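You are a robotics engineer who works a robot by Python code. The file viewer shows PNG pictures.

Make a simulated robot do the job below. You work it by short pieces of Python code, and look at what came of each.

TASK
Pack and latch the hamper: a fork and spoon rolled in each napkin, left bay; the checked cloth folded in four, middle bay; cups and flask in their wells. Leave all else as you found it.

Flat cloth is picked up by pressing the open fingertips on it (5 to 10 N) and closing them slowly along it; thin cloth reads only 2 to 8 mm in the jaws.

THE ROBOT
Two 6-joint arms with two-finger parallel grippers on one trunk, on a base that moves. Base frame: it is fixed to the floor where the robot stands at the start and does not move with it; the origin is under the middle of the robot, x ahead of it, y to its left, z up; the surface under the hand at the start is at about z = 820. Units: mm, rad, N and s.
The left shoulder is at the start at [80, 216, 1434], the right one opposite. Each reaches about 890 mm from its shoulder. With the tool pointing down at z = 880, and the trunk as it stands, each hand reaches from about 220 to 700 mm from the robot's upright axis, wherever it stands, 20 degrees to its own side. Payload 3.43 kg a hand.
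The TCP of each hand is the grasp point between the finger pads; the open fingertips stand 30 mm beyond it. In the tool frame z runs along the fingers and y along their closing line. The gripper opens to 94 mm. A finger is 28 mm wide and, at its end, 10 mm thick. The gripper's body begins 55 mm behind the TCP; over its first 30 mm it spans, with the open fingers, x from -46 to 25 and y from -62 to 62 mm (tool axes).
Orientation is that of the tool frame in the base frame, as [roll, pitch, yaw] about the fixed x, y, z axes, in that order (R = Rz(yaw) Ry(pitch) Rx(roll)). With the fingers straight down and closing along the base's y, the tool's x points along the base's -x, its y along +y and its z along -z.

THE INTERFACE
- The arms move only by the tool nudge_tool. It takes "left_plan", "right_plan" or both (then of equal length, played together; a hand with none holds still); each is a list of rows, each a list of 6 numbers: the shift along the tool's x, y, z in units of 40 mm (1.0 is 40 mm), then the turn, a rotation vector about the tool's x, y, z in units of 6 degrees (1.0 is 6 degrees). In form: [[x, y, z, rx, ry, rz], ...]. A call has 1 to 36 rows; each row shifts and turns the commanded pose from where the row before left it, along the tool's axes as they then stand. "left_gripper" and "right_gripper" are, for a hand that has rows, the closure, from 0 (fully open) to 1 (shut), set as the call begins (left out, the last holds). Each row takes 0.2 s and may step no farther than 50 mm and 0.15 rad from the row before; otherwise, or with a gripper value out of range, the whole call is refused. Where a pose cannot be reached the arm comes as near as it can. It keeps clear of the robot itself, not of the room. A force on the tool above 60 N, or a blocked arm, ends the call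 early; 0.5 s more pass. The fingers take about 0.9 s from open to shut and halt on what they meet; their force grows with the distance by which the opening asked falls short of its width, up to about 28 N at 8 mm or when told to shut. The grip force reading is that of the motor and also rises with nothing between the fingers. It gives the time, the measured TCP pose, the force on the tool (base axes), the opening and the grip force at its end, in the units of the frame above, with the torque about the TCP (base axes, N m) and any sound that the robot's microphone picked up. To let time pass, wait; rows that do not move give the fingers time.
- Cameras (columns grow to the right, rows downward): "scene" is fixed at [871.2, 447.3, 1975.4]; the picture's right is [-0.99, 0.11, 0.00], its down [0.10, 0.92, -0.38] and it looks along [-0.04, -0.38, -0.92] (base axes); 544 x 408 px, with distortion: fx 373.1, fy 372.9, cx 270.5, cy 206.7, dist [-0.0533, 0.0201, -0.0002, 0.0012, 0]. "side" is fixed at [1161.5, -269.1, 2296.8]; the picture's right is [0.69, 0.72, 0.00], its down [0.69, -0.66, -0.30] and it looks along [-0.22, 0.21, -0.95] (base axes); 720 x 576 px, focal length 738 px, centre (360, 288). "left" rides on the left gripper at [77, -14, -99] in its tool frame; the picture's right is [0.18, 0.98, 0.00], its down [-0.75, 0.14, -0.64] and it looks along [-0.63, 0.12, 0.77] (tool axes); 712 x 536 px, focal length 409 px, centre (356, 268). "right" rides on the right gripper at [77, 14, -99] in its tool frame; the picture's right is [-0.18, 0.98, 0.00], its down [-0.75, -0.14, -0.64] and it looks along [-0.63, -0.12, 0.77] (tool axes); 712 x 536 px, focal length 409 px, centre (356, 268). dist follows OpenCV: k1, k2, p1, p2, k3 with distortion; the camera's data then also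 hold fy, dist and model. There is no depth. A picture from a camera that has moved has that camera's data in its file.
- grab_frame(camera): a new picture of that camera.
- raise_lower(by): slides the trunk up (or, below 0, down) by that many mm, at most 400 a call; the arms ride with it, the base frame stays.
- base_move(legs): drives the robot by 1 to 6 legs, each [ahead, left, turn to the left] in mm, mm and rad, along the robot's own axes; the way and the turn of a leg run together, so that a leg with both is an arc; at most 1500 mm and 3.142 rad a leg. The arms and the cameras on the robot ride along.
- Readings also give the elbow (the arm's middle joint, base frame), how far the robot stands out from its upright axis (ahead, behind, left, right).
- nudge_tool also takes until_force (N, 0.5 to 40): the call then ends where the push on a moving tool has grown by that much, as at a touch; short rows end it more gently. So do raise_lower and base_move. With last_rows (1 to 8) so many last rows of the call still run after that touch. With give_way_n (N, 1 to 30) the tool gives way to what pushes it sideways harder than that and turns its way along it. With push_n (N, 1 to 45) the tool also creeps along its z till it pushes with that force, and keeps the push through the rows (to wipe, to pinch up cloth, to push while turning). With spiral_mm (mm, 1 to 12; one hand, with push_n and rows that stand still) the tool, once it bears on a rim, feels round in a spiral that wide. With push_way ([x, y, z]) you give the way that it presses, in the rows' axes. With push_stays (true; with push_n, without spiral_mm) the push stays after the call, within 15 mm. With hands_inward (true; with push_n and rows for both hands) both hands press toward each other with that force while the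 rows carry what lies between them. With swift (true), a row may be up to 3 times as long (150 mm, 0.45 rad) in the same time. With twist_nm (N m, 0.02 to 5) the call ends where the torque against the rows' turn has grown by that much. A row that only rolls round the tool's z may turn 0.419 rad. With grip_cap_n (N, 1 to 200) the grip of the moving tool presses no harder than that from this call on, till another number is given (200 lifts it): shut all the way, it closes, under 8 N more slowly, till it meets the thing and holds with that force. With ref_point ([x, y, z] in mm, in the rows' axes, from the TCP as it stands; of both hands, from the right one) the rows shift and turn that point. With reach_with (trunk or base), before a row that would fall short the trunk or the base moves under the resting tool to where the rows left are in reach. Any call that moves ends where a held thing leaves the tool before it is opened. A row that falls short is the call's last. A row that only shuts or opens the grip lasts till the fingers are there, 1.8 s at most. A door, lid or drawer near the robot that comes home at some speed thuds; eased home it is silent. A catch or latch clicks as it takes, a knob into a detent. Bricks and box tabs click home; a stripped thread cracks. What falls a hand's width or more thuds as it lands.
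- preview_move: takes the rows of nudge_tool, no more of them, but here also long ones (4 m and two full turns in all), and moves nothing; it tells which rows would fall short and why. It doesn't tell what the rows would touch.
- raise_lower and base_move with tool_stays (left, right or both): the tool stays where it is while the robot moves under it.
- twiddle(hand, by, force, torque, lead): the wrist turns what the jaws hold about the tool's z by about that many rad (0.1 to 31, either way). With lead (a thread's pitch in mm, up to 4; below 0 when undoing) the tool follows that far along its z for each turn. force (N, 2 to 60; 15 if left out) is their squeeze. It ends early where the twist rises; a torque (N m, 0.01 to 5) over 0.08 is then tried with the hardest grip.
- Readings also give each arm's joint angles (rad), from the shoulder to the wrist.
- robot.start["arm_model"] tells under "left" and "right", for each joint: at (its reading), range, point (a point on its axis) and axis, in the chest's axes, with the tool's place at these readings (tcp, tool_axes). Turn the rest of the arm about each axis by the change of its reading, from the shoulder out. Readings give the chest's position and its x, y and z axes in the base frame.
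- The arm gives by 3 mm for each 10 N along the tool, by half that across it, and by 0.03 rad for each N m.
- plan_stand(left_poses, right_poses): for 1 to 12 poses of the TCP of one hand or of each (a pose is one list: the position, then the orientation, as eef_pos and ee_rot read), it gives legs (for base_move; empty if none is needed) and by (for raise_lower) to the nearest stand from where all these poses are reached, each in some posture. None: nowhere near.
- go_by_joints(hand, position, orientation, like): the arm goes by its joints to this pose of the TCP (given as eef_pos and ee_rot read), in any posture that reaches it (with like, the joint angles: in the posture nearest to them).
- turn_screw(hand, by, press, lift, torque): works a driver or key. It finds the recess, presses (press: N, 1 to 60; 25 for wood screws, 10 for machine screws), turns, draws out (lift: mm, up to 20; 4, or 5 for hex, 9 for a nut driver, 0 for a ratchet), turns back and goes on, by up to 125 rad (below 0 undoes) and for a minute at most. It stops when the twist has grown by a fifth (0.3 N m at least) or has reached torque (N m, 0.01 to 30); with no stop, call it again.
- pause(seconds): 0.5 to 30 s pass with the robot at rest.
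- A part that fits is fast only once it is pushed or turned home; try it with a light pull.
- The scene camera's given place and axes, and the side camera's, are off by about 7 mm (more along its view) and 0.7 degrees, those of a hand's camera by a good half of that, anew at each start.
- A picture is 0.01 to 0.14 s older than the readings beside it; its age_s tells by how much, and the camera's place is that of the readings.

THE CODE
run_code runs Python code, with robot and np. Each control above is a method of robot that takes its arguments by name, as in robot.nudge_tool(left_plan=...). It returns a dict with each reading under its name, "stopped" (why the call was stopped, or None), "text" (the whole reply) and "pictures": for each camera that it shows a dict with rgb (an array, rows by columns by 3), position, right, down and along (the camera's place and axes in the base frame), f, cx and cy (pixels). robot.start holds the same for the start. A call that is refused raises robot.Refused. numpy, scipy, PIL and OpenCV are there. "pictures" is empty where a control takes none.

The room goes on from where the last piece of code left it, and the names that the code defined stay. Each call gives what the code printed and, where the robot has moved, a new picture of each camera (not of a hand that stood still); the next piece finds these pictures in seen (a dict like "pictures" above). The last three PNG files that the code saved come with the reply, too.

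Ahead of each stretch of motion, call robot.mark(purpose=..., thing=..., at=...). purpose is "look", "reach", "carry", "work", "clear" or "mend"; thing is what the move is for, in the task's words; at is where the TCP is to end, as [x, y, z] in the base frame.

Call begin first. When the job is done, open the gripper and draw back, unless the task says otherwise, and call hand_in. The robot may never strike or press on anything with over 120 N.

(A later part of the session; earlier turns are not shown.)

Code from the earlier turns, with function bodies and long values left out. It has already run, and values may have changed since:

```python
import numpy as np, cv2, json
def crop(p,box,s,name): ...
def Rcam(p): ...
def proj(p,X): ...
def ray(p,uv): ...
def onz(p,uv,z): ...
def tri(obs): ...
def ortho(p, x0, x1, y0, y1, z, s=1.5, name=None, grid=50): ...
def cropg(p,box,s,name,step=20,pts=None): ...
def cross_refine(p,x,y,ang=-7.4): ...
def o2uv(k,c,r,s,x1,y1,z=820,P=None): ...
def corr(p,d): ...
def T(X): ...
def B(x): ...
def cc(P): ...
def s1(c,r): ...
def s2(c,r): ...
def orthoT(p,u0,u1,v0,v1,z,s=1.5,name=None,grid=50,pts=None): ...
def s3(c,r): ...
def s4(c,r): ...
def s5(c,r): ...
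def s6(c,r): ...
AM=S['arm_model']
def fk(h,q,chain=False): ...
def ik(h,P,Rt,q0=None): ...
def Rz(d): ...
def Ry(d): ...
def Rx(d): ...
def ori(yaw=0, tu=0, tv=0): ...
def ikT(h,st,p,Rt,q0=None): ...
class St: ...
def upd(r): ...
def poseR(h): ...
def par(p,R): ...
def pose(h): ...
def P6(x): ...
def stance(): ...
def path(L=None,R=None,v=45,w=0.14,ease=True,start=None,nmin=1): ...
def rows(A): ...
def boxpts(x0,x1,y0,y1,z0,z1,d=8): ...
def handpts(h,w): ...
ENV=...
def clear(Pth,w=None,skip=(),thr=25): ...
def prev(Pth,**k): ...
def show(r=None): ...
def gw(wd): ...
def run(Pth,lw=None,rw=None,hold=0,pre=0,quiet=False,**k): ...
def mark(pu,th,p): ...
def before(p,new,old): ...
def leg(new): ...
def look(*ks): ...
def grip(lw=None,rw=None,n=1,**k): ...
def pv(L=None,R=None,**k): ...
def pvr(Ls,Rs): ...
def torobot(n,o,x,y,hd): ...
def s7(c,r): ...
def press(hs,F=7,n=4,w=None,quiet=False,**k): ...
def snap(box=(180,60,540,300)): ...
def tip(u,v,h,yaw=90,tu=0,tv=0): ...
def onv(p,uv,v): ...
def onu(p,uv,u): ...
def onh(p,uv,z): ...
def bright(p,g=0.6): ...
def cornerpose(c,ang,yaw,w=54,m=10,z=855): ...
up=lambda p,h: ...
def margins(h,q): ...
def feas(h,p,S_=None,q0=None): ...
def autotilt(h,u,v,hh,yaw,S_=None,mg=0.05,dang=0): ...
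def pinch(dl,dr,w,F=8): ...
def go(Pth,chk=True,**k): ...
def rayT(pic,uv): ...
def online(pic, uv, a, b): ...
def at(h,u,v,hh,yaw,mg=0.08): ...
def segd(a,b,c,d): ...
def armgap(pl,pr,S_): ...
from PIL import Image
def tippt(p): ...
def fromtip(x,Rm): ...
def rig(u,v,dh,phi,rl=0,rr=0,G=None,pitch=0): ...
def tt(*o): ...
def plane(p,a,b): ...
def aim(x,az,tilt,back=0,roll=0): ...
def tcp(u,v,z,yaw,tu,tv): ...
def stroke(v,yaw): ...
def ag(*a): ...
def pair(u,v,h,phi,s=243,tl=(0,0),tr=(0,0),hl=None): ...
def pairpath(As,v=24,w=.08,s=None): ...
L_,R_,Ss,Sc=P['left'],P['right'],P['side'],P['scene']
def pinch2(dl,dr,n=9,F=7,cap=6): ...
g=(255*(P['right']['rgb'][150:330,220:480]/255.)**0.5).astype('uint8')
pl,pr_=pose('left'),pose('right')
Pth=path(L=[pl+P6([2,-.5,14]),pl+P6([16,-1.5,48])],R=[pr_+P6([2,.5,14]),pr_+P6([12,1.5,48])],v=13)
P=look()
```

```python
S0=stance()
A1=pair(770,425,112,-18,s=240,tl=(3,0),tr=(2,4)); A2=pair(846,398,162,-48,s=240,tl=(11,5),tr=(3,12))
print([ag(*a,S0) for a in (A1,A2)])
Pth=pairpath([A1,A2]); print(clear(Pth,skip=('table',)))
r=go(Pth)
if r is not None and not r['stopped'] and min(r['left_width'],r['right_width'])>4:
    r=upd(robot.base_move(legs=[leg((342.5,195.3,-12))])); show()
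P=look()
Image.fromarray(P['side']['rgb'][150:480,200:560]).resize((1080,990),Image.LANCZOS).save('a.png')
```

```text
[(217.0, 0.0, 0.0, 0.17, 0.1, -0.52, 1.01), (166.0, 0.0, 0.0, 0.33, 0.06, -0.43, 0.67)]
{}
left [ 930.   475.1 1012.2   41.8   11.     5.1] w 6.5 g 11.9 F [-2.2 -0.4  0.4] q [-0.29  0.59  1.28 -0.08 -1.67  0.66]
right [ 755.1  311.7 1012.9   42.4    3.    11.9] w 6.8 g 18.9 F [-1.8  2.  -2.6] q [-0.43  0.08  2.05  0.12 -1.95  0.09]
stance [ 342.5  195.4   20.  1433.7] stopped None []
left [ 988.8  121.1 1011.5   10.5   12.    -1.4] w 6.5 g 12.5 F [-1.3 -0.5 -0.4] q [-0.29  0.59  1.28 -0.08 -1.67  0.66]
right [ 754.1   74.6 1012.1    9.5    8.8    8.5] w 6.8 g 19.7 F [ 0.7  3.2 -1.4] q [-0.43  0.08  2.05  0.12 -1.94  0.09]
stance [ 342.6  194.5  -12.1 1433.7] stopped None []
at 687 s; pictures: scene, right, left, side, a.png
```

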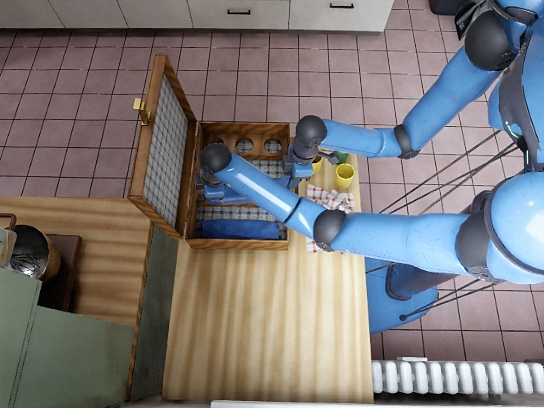

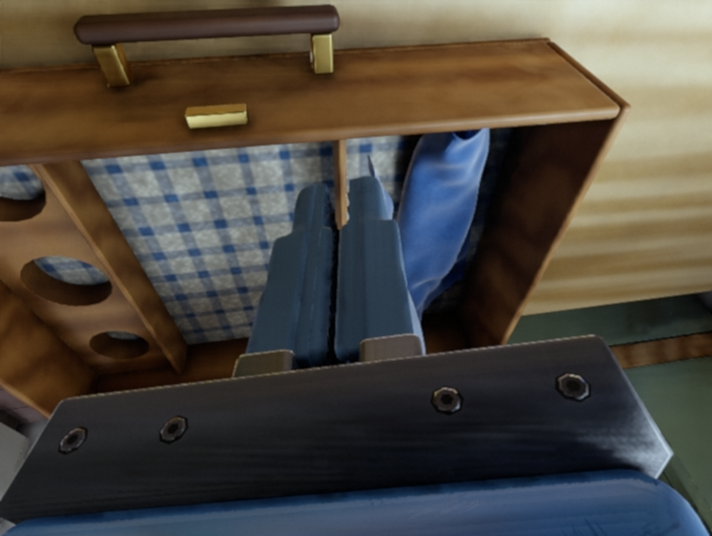

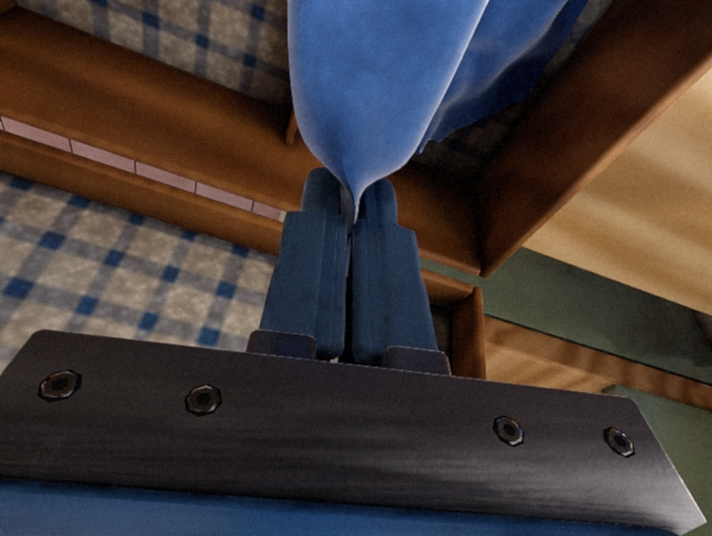

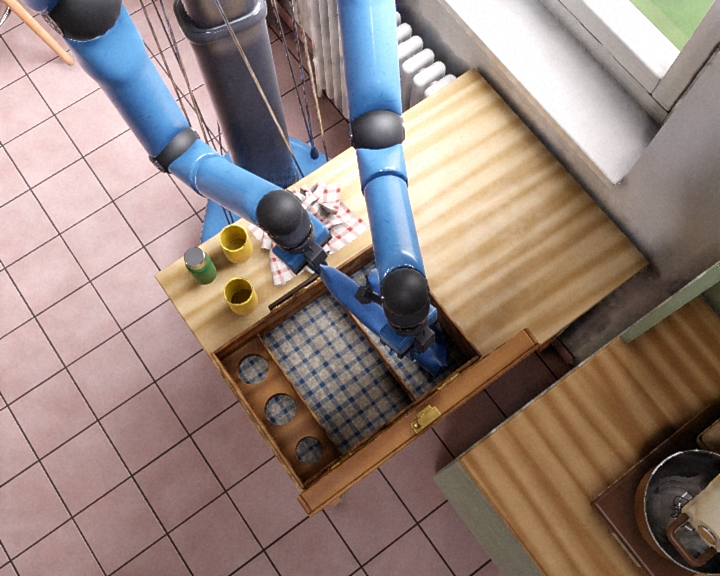

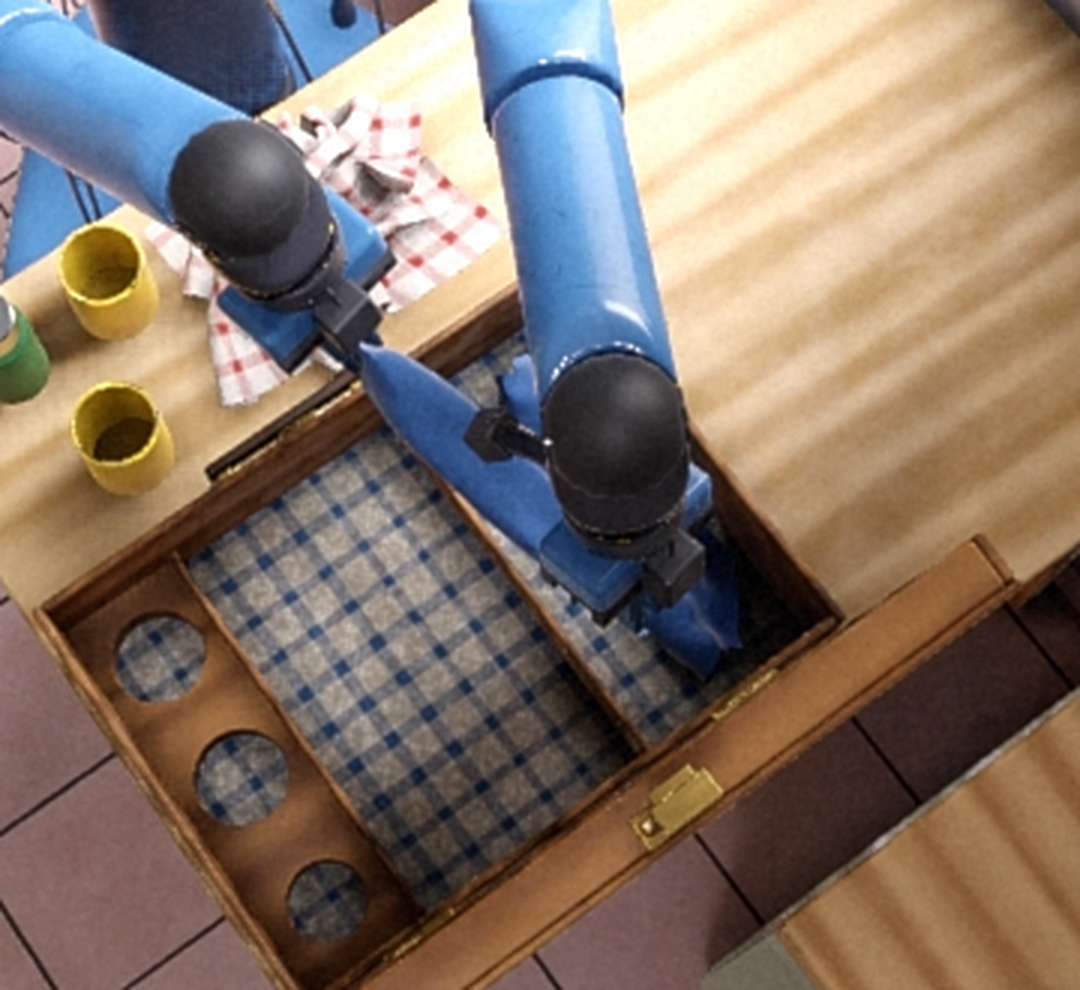

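```python
S1=stance()
def pr2(vl,vr,hl,hr,tvr=11,s=240,u=917): return tip(u+s/2,vl,hl,0,12,0),tip(u-s/2,vr,hr,0,-2,tvr)
B1=pair(910,106,146,-89,s=240,tl=(12,0),tr=(2,12)); B2=pr2(108,108,100,100); B3=pr2(110,111,66,66); B4=pr2(116,118,44,44); B5=pr2(123,126,22,22,10.5)
print([ag(*a,S1)[0] for a in (B1,B2,B3,B4,B5)])
Pth=pairpath([B1,B2,B3,B4,B5],v=17); print(clear(Pth)); print(clear({'left':np.array([B5[0]]),'right':np.array([B5[1]])},w={'left':18,'right':18}))
r=go(Pth,hold=1)
P=look()
Image.fromarray(P['side']['rgb'][150:480,200:560]).resize((1080,990),Image.LANCZOS).save('a.png')
Image.fromarray((255*(P['left']['rgb']/255.)**0.6).astype('uint8')).save('b.png')
```

```text
[134.0, 125.0, 127.0, 129.0, 133.0]
{('left', 'body', 'lid'): (10, 12), ('left', 'wrist', 'lid'): (23, 6), ('left', 'finger', 'hamF'): (13, 7), ('right', 'finger', 'hamN'): (17, 8), ('left', 'finger', 'divL'): (8, 11), ('right', 'finger', 'divL'): (6, 11), ('right', 'body', 'hamN'): (8, 11), ('left', 'body', 'hamF'): (14, 12), ('left', 'finger', 'table'): (20, 12), ('right', 'finger', 'table'): (20, 12)}
{('left', 'finger', 'table'): (20, 0), ('left', 'finger', 'hamF'): (13, 0), ('left', 'finger', 'divL'): (4, 0), ('left', 'body', 'hamF'): (14, 0), ('left', 'body', 'lid'): (10, 0), ('left', 'wrist', 'lid'): (23, 0), ('right', 'finger', 'table'): (19, 0), ('right', 'finger', 'hamN'): (17, 0), ('right', 'finger', 'divL'): (2, 0), ('right', 'body', 'hamN'): (8, 0)}
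NOT RUN: left hand would fall short: row 12 (row 12: the arm is stretched; short by 7.0 mm and 0.0 rad; the last pose is in reach with the trunk moved by -150.0 mm; with reach_with the robot looks for a place from which the rows are in reach)
at 687 s; pictures: scene, side, a.png, b.png
```

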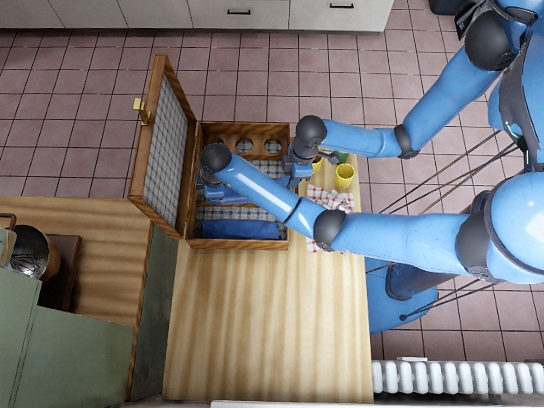

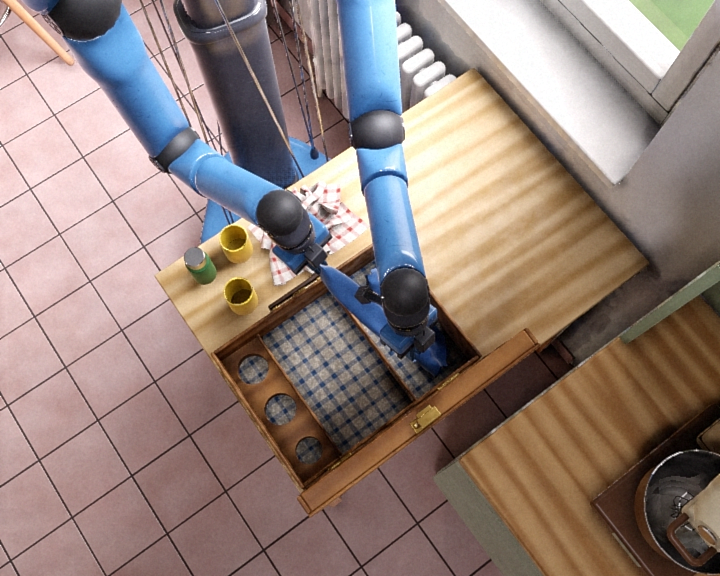

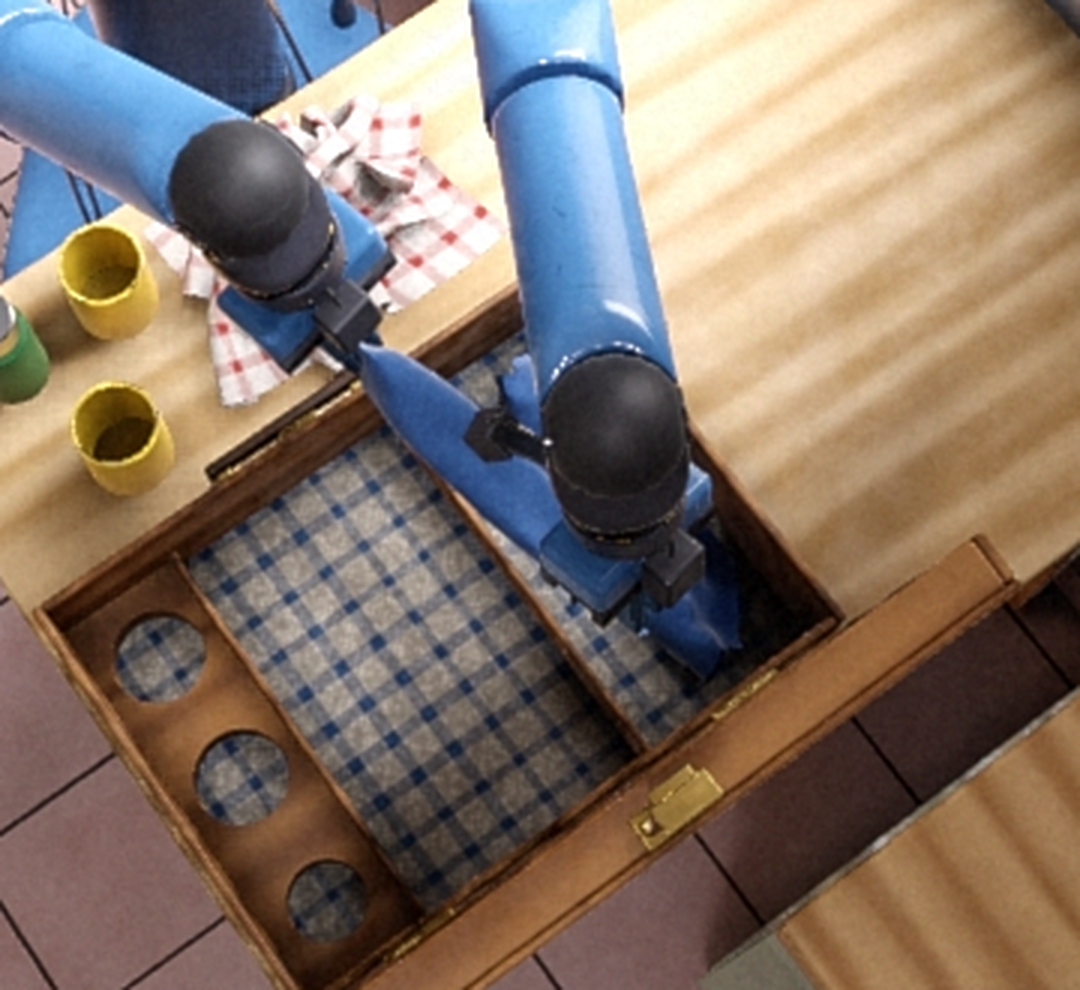

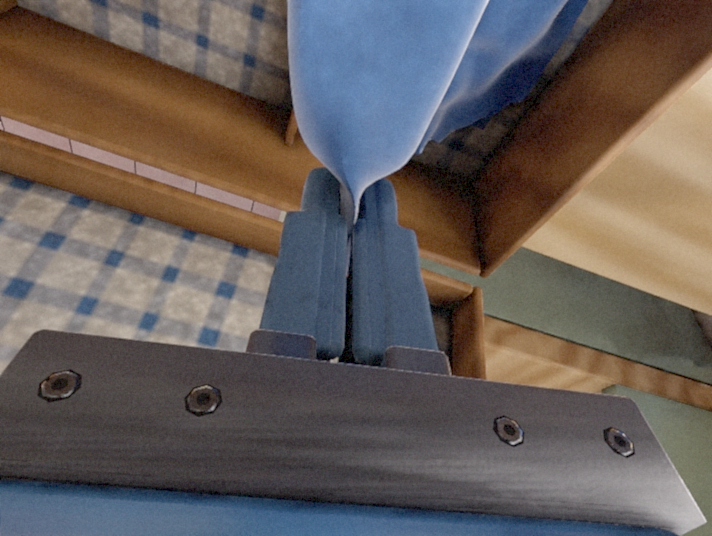

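```python
def pr2(vl,vr,hl,hr,tvr=11,s=240,u=916.5): return tip(u+s/2,vl,hl,0,15,-7),tip(u-s/2,vr,hr,0,-2,tvr)
B1=pair(910,106,146,-89,s=240,tl=(13,-4),tr=(2,12)); B2=pr2(108,108,100,100); B3=pr2(110,111,66,66); B4=pr2(116,119,44,44,10); B5=pr2(122,127,23,22,9.5)
print([ag(*a,S1)[0] for a in (B1,B2,B3,B4,B5)])
Pth=pairpath([B1,B2,B3,B4,B5],v=17); print(clear(Pth)); print(clear({'left':np.array([B5[0]]),'right':np.array([B5[1]])},w={'left':18,'right':18}))
r=go(Pth,hold=1)
P=look()
Image.fromarray(P['side']['rgb'][150:480,200:560]).resize((1080,990),Image.LANCZOS).save('a.png')
Image.fromarray((255*(P['left']['rgb']/255.)**0.6).astype('uint8')).save('b.png')
```

```text
[143.0, 138.0, 139.0, 135.0, 132.0]
{('left', 'body', 'lid'): (14, 6), ('left', 'finger', 'hamF'): (13, 7), ('right', 'finger', 'hamN'): (17, 12), ('left', 'finger', 'divL'): (9, 9), ('right', 'finger', 'divL'): (8, 11), ('right', 'body', 'hamN'): (8, 12), ('left', 'finger', 'table'): (19, 12), ('left', 'body', 'hamF'): (14, 12), ('right', 'finger', 'table'): (20, 12)}
{('left', 'finger', 'table'): (18, 0), ('left', 'finger', 'hamF'): (13, 0), ('left', 'finger', 'divL'): (6, 0), ('left', 'body', 'hamF'): (14, 0), ('left', 'body', 'lid'): (14, 0), ('right', 'finger', 'table'): (19, 0), ('right', 'finger', 'hamN'): (17, 0), ('right', 'finger', 'divL'): (4, 0), ('right', 'body', 'hamN'): (8, 0)}
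left [1028.8  125.7  873.    -0.1   14.9   -7. ] w 6.5 g 12.3 F [-1.2  0.2  1.7] q [-0.22  0.71  0.61  0.   -1.04  0.42]
right [797.3 122.4 872.6  -0.1  -2.1   9.5] w 6.5 g 19.1 F [-0.5  1.7  0.9] q [-0.49  0.25  1.38  0.17 -1.62  0.29]
stance [ 342.5  194.9  -12.1 1433.7] stopped None []
at 690 s; pictures: scene, right, left, side, a.png, b.png
```

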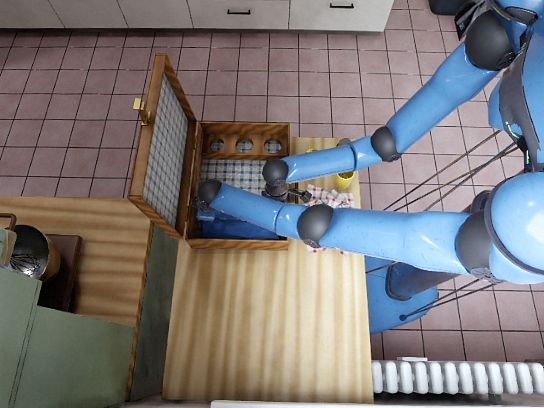

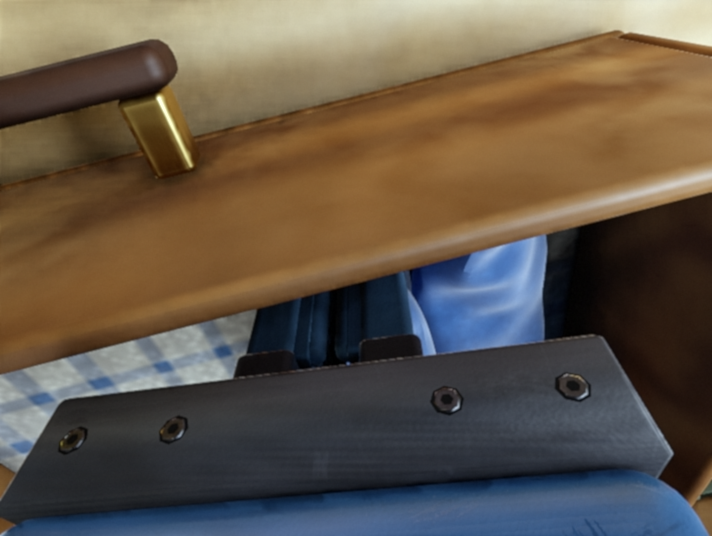

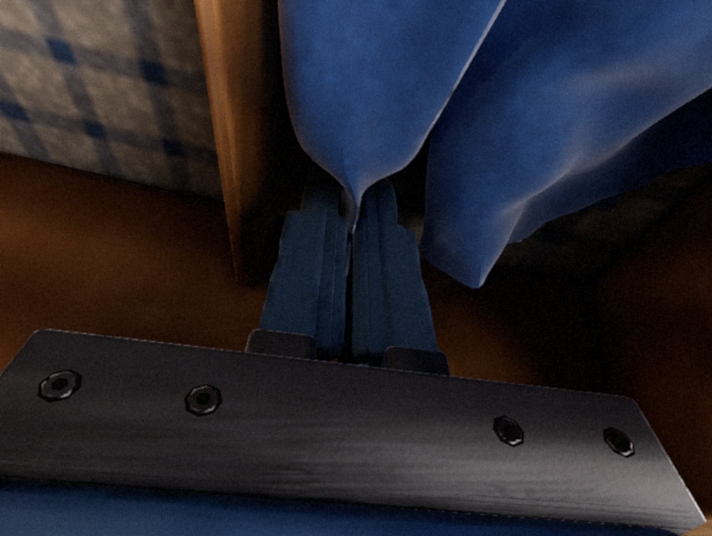

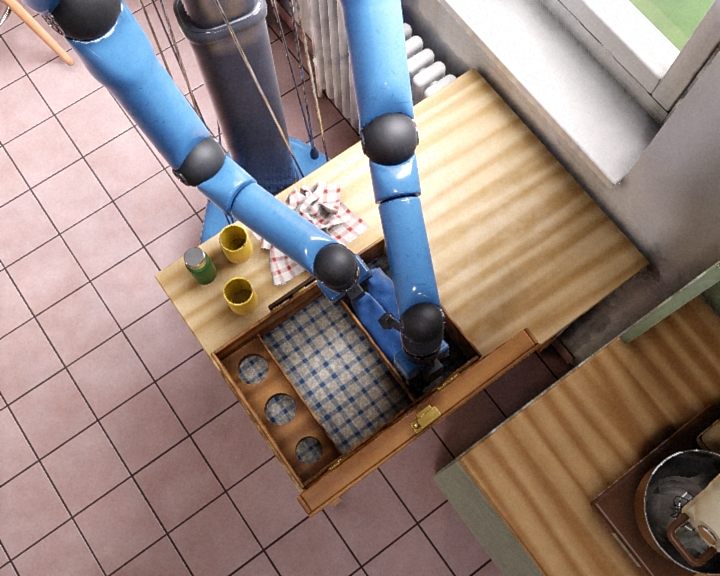

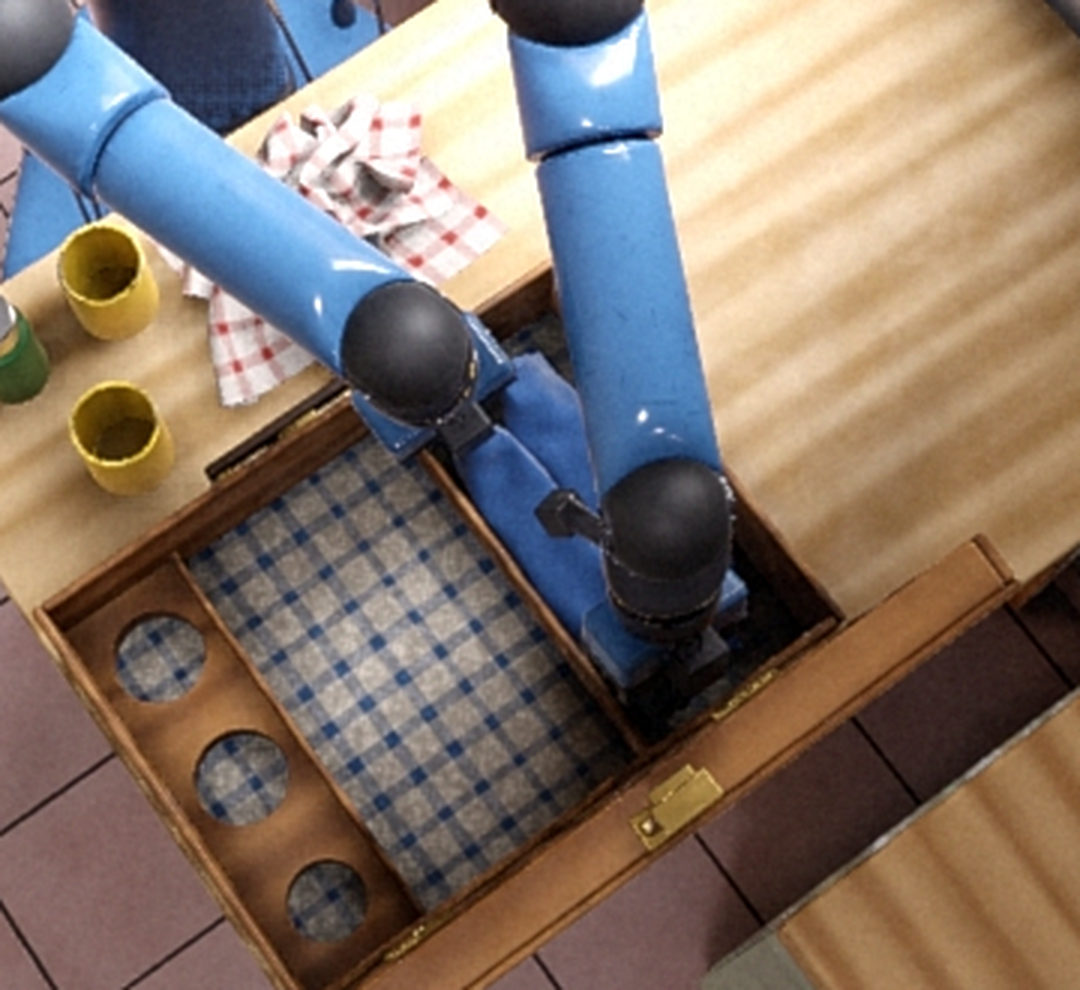

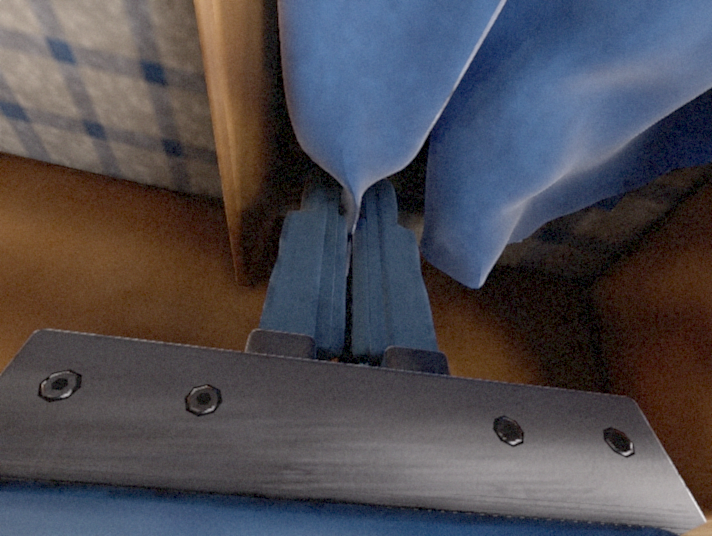

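```python
mark('clear','napkin roll 2',tip(900,150,135))
WL=[tip(1038,123,52,0,15,-7),tip(1034,126,95,0,14,-6),tip(985,190,138,5,9,-2)]
WR=[tip(795,127,50,0,-2,9.5),tip(795,125,92,0,0,10),tip(785,95,130,3,4,6)]
Pth=path(L=WL,R=WR,v=26); print(clear(Pth,w={'left':18,'right':18},thr=12), ag(WL[-1],WR[-1],stance()))
r=go(Pth,lw=18,rw=18,pre=2)
P=look()
Image.fromarray(P['side']['rgb'][150:480,200:560]).resize((1080,990),Image.LANCZOS).save('a.png')
orthoT(P['side'],500,760,-60,300,826,3.4,'b.png',20)
orthoT(P['scene'],500,760,-60,300,826,3.4,'c.png',20)
```

```text
{('left', 'finger', 'divL'): (6, 0), ('right', 'finger', 'divL'): (4, 0), ('right', 'body', 'hamN'): (7, 0), ('left', 'finger', 'hamF'): (12, 2)} (180.0, 0.0, 0.0, 0.3, 0.1, -0.47, 0.46)
left [979.9 191.1 988.6   5.1   9.   -2. ] w 18.4 g 0.1 F [-2.1 -1.2 -0.4] q [-0.17  0.49  1.38 -0.03 -1.71  0.46]
right [782.9  91.9 980.8   3.2   4.1   5.8] w 17.6 g 0.0 F [ 1.   3.  -0.3] q [-0.47  0.18  1.82  0.09 -1.91  0.23]
stance [ 342.7  195.3  -12.1 1433.7] stopped None []
at 698 s; pictures: scene, right, left, side, a.png, b.png, c.png
```

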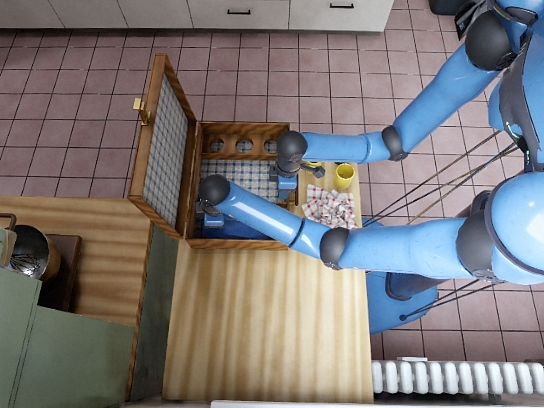

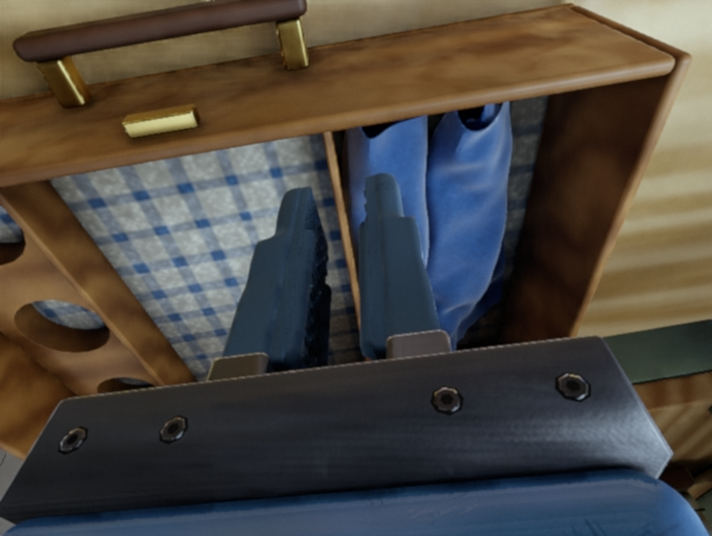

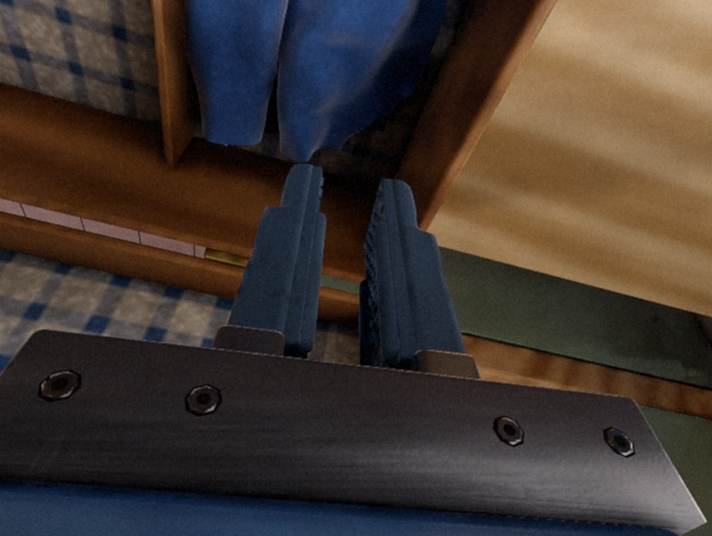

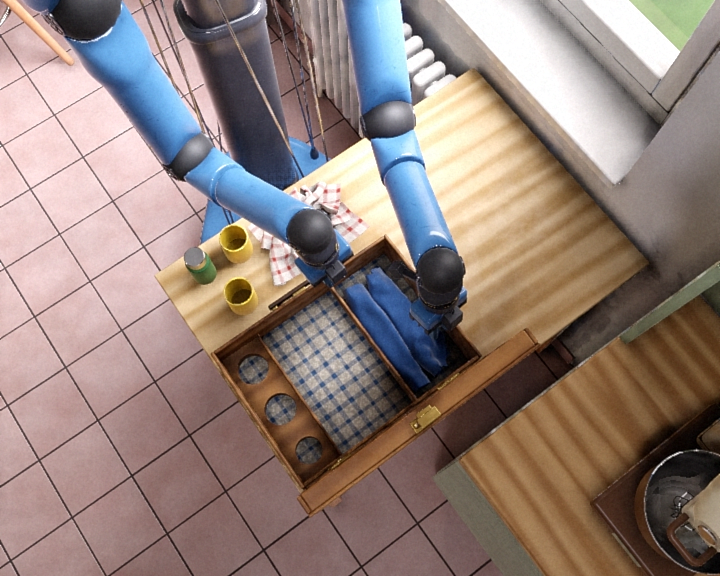

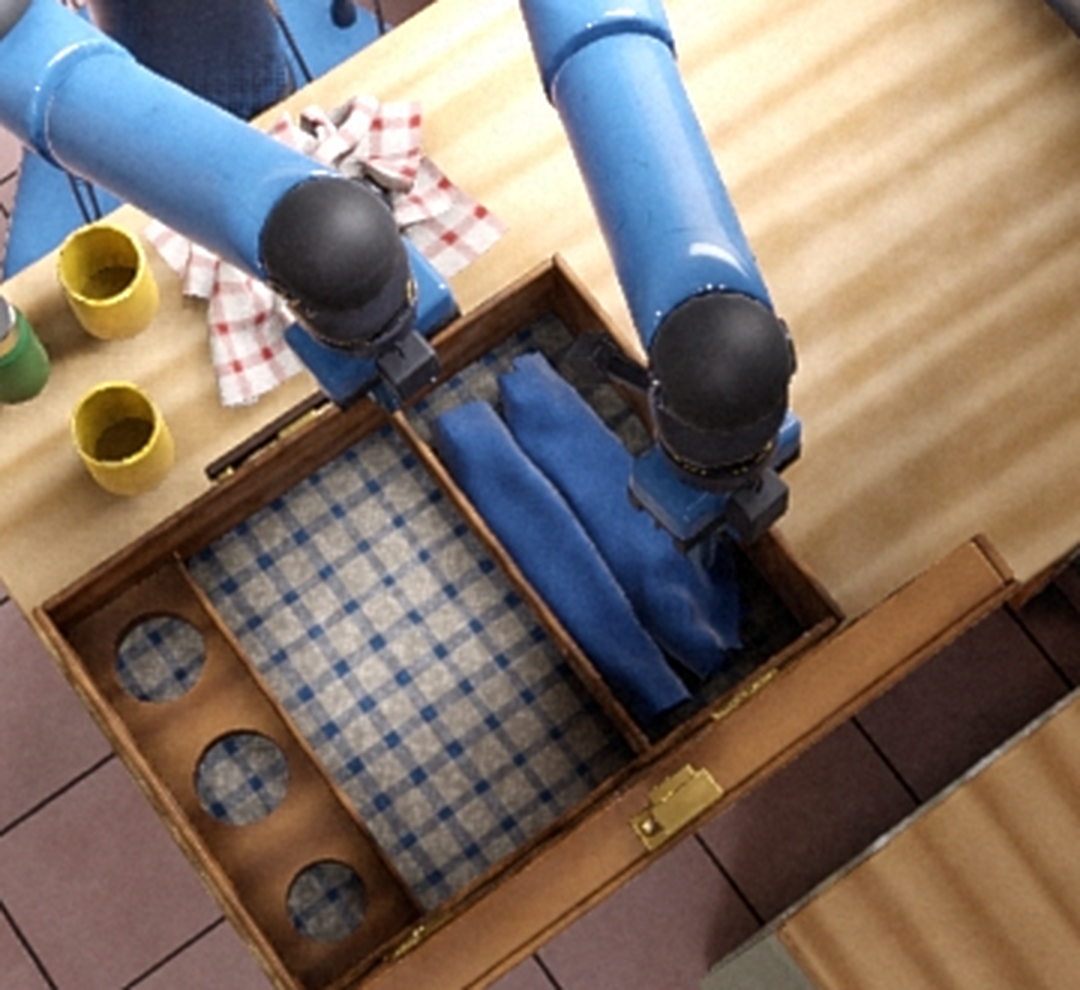

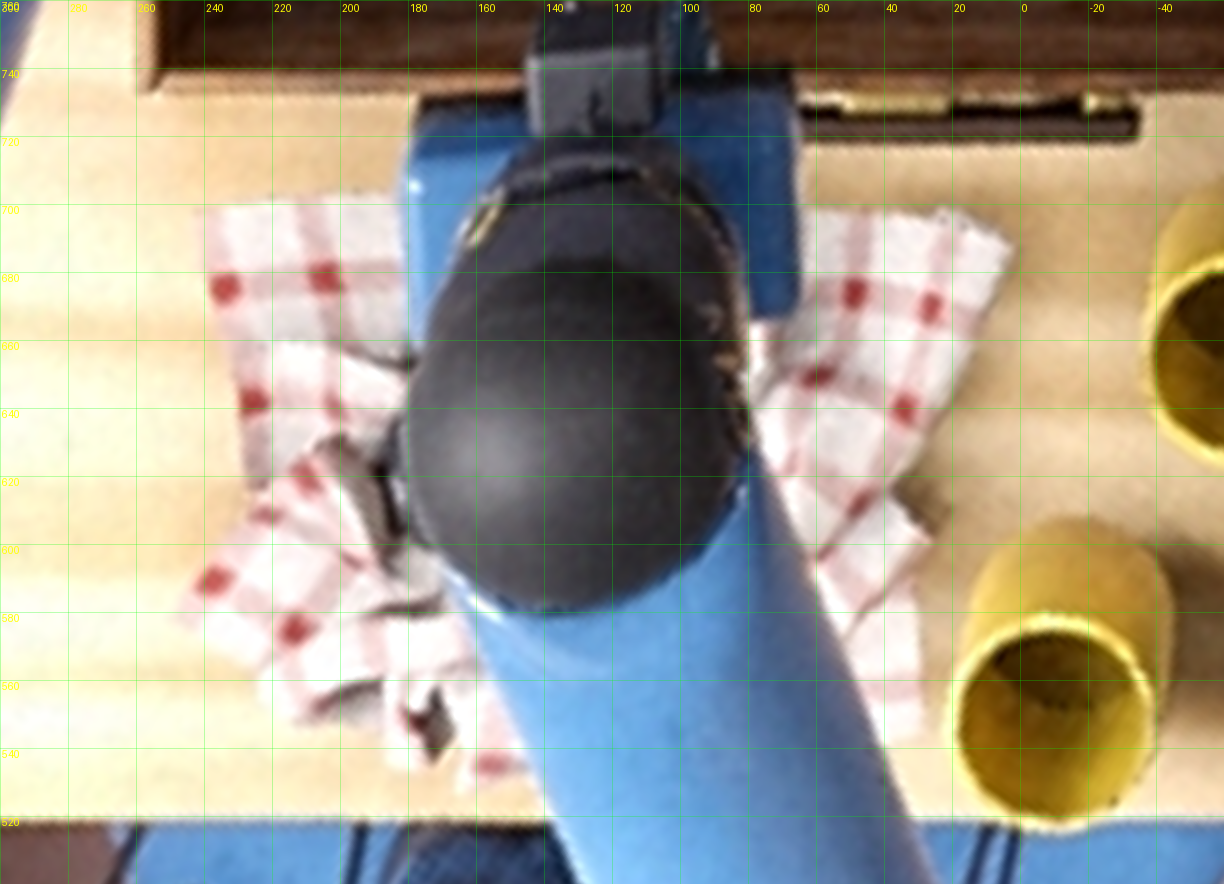

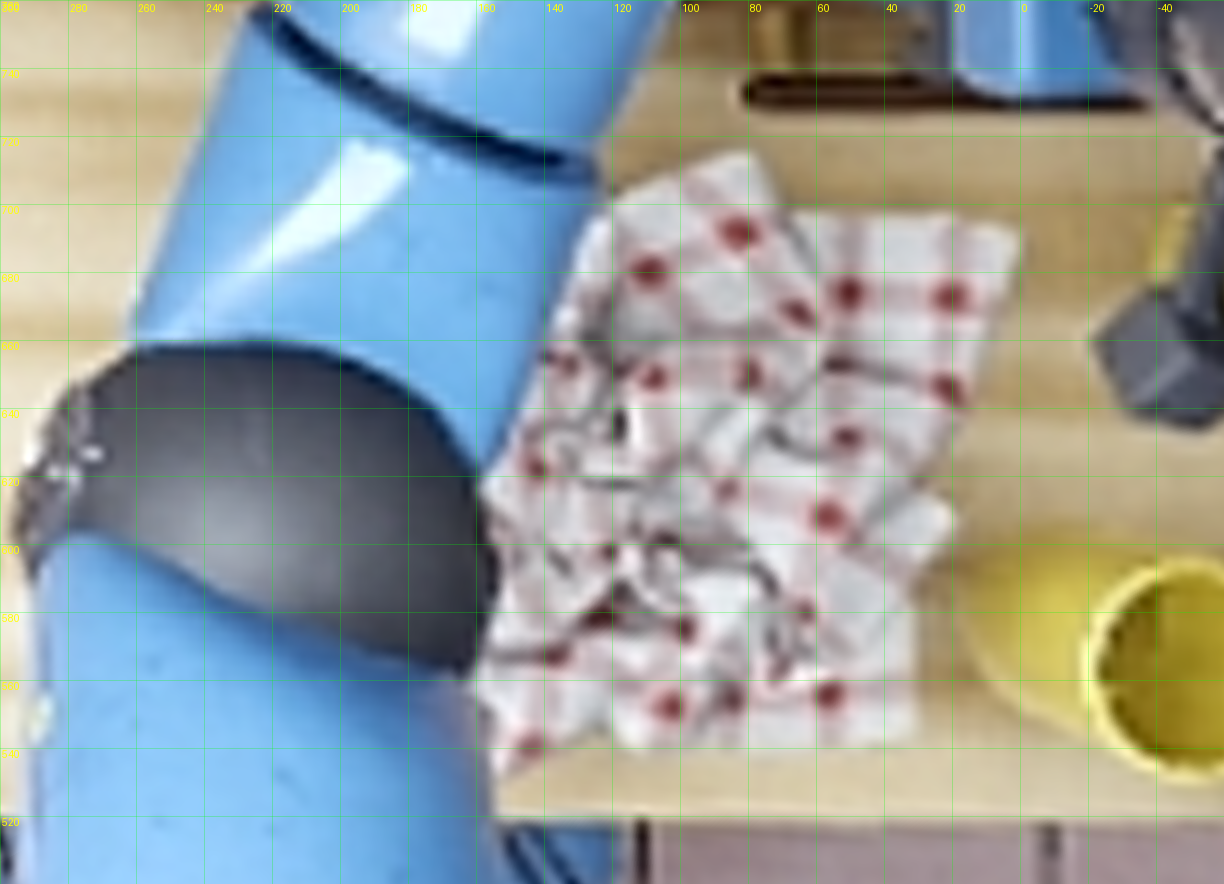

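```python
orthoT(Ss,500,760,-60,300,826,3.4,'a.png',20)
orthoT(Sc,500,760,-60,300,826,3.4,'b.png',20)
cropg(Ss,(235,170,385,300),8,'c.png',10)
```

```text
at 698 s; pictures: a.png, b.png, c.png
```

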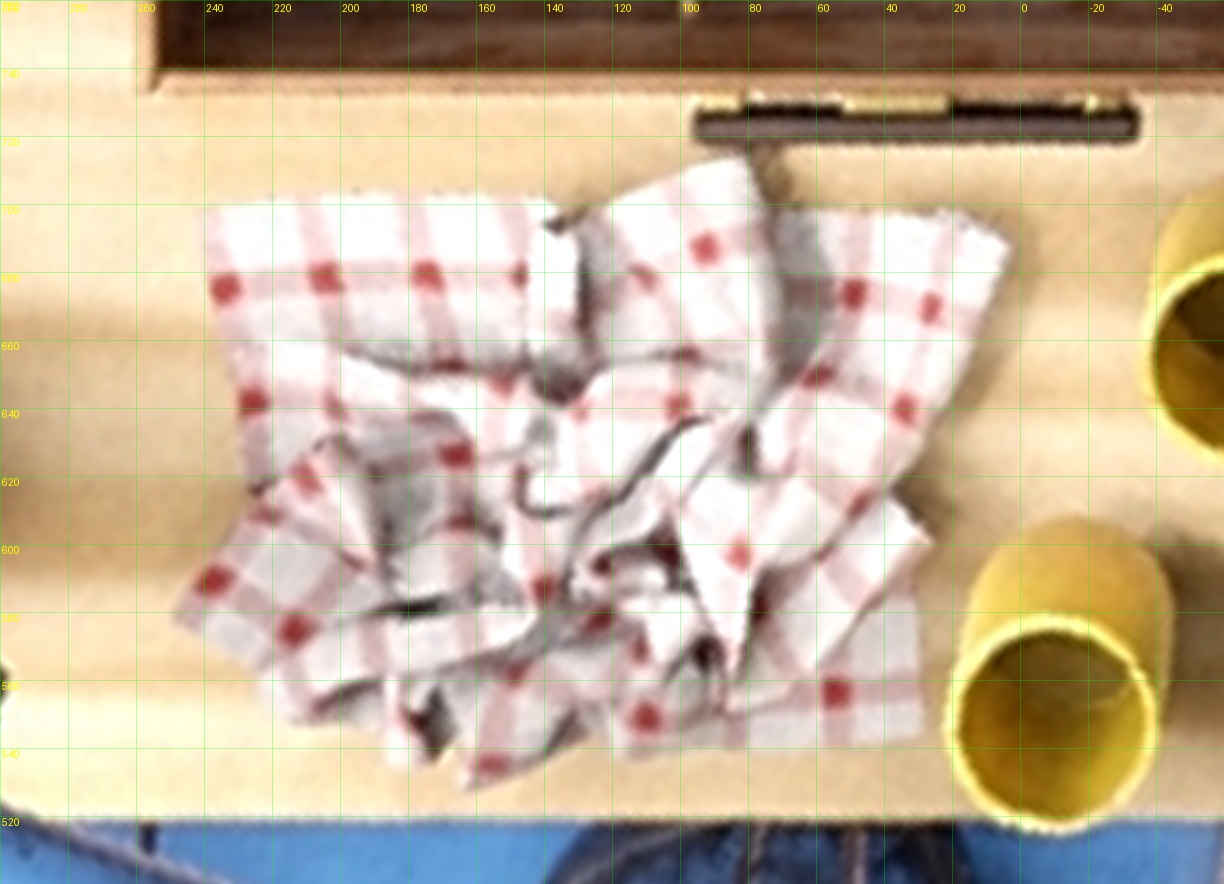

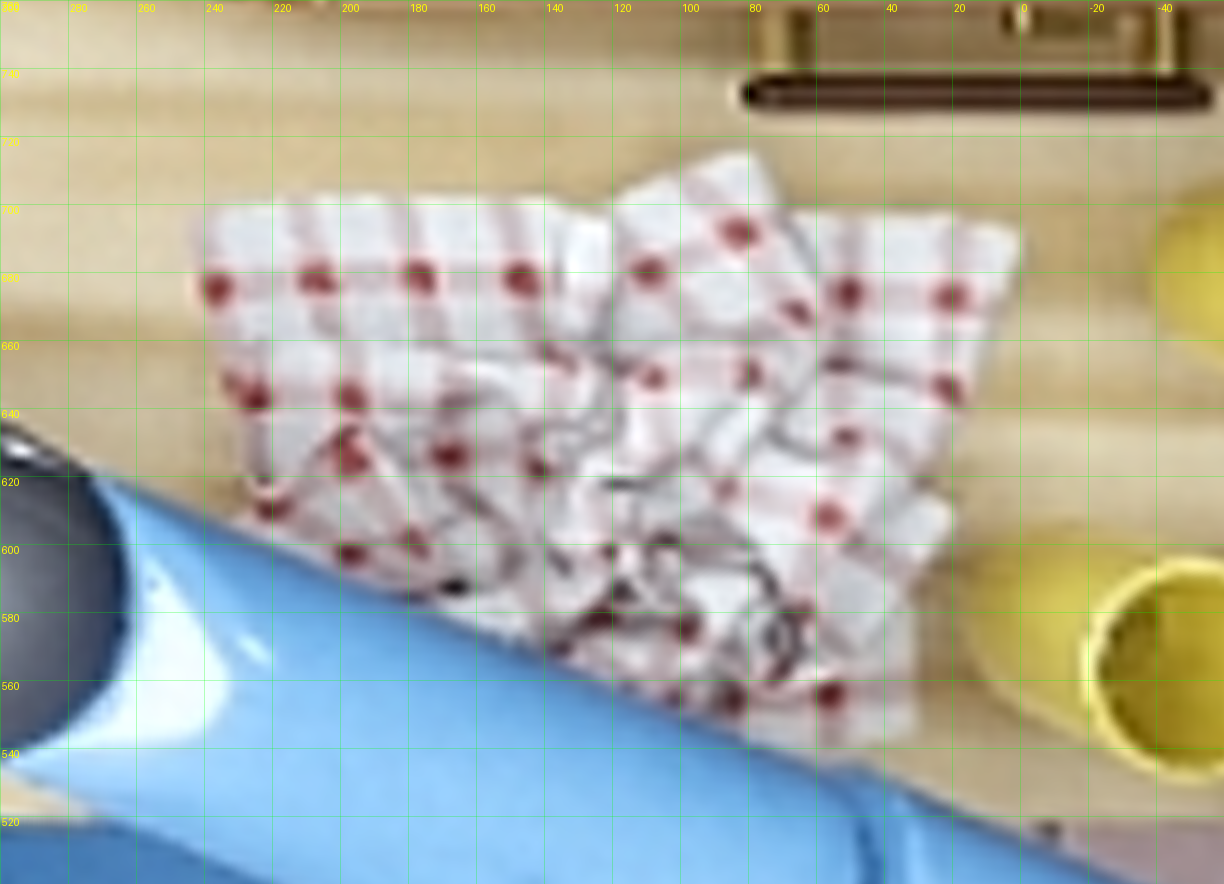

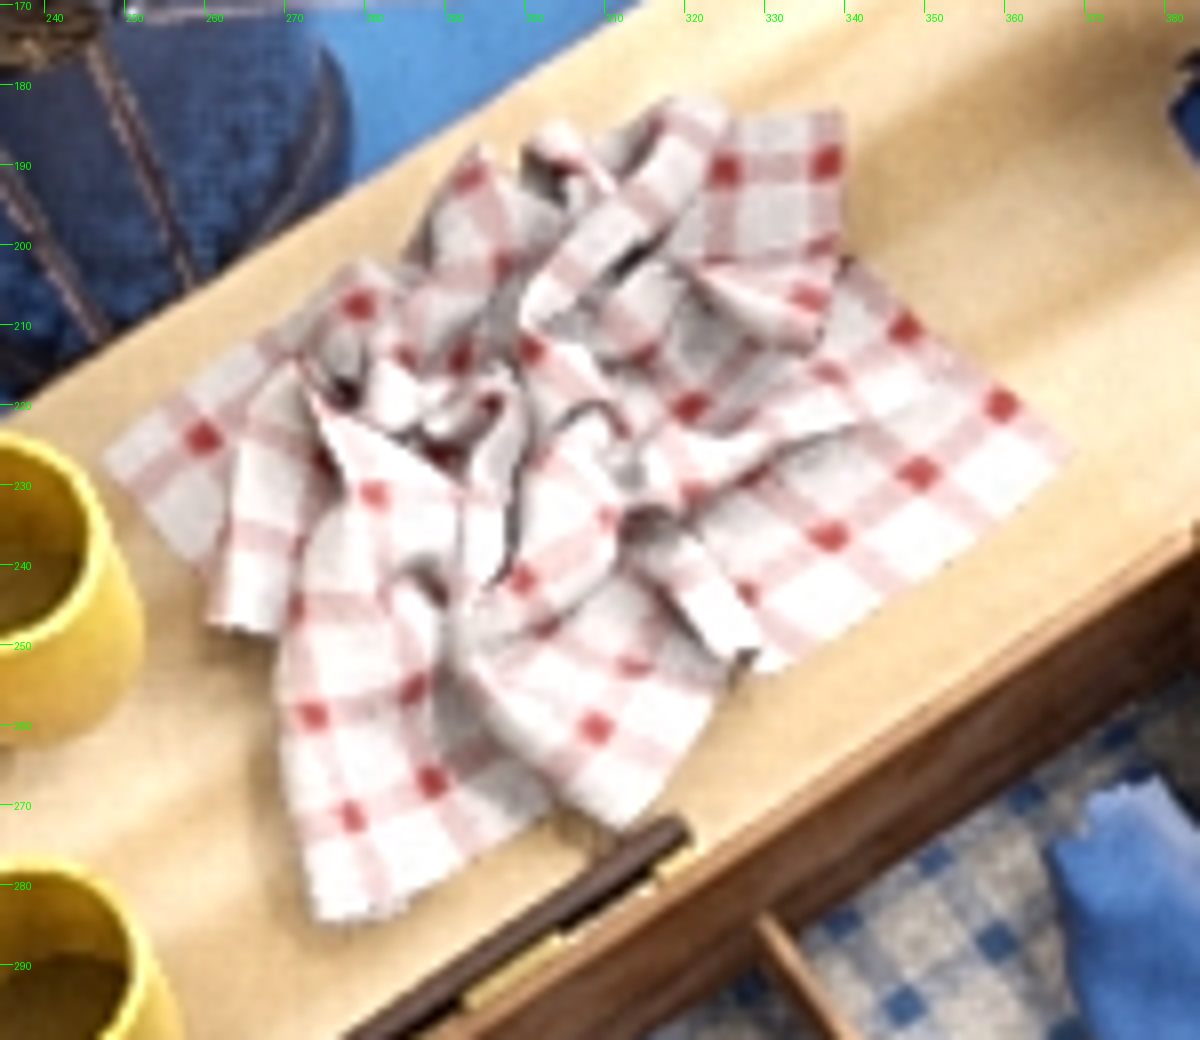

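```python
print(np.round(AM['left']['range'],2).tolist()); print(np.round(AM['right']['range'],2).tolist())
def fz(h,p,S_):
    q,e,_=feas(h,p,S_); return (round(float(e),1),round(float(margins(h,q).min()),2),int(np.argmin(margins(h,q))))
def mint(h,u,v,hh,S_,yaw=90,mg=.04,tv=0):
    ok=[t for t in range(-10,91,5) if (lambda z:z[0]<1 and z[1]>mg)(fz(h,tip(u,v,hh,yaw,t,tv),S_))]
    return (ok[0],ok[-1]) if ok else None
for hd in(-12,5,12,20,26,33):
    S_=(342.5,195.3,hd,1433.7)
    print(hd,'pinch',fz('left',tip(692,223,0,90),S_),fz('right',tip(688,22,0,90),S_))
for hd in(12,20,33):
  for zc in(1433.7,1508):
    S_=(342.5,195.3,hd,zc)
    print(hd,zc,[(u,mint('left',u,565,345,S_),mint('right',u,300,345,S_)) for u in(620,700,780,860)])
```

```text
[[-1.87, 1.87], [-1.15, 2.16], [0.0, 0.0], [0.03, 2.57], [-2.86, 2.86], [-2.01, 2.01], [-3.0, 3.0]]
[[-1.87, 1.87], [-1.15, 2.16], [0.0, 0.0], [0.03, 2.57], [-2.86, 2.86], [-2.01, 2.01], [-3.0, 3.0]]
-12 pinch (0.0, 0.37, 4) (0.0, 0.36, 4)
5 pinch (0.0, 0.37, 4) (0.0, 0.38, 4)
12 pinch (0.0, 0.38, 4) (0.0, 0.4, 4)
20 pinch (0.0, 0.39, 4) (0.0, 0.43, 4)
26 pinch (0.0, 0.41, 4) (0.0, 0.45, 4)
33 pinch (0.0, 0.44, 4) (0.0, 0.47, 4)
12 1433.7 [(620, (85, 90), (70, 90)), (700, (80, 90), (55, 90)), (780, (45, 90), (50, 90)), (860, (40, 90), (40, 90))]
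12 1508 [(620, (65, 90), (65, 90)), (700, (55, 90), (45, 90)), (780, (30, 90), (35, 90)), (860, (25, 90), (30, 90))]
20 1433.7 [(620, (85, 90), (80, 90)), (700, (80, 90), (60, 90)), (780, (40, 90), (50, 90)), (860, (35, 90), (45, 90))]
20 1508 [(620, (65, 90), (80, 90)), (700, (35, 90), (50, 90)), (780, (30, 90), (40, 90)), (860, (25, 90), (35, 90))]
33 1433.7 [(620, (80, 90), None), (700, (45, 90), (70, 90)), (780, (40, 90), (55, 90)), (860, (30, 90), (50, 90))]
33 1508 [(620, (35, 90), None), (700, (30, 90), (60, 90)), (780, (25, 90), (40, 90)), (860, (15, 90), (35, 90))]
at 698 s; pictures: none, as the robot has not moved
```

```python
ENV['handle']=(726,760,-36,92,851,869); ENV['catch']=(750,760,8,46,885,905)
WL=[tip(850,225,135,35,3,0),tip(715,228,112,78,0,0),tip(692,224,70,90),tip(692,223,34,90)]
WR=[tip(735,55,126,35,3,2),tip(695,26,104,78,2,0),tip(686,22,70,90),tip(686,22,38,90)]
Pth=path(L=WL,R=WR,v=42); print(clear(Pth,w={'left':34,'right':34}), min(ag(a,b,stance())[0] for a,b in zip(Pth['left'],Pth['right'])))
mark('reach','far corners of the checked cloth',tip(688,22,0))
r=go(Pth,lw=34,rw=32)
P=look()
orthoT(P['left'],630,760,150,280,823,7,'a.png',10)
orthoT(P['right'],630,760,-30,100,826,7,'b.png',10)
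```

```text
{('left', 'finger', 'hamL'): (17, 10), ('left', 'finger', 'hamN'): (17, 10), ('right', 'finger', 'handle'): (12, 14), ('left', 'body', 'hamL'): (20, 14), ('left', 'body', 'hamN'): (20, 14)} 179.0
NOT RUN: left hand would fall short: row 8 (row 8: joint 5 at its end (1 is at the shoulder); short by 12.0 mm and 0.07 rad; another posture of the arm reaches the last pose; with reach_with the robot looks for a place from which the rows are in reach)
at 698 s; pictures: scene, side, a.png, b.png
```

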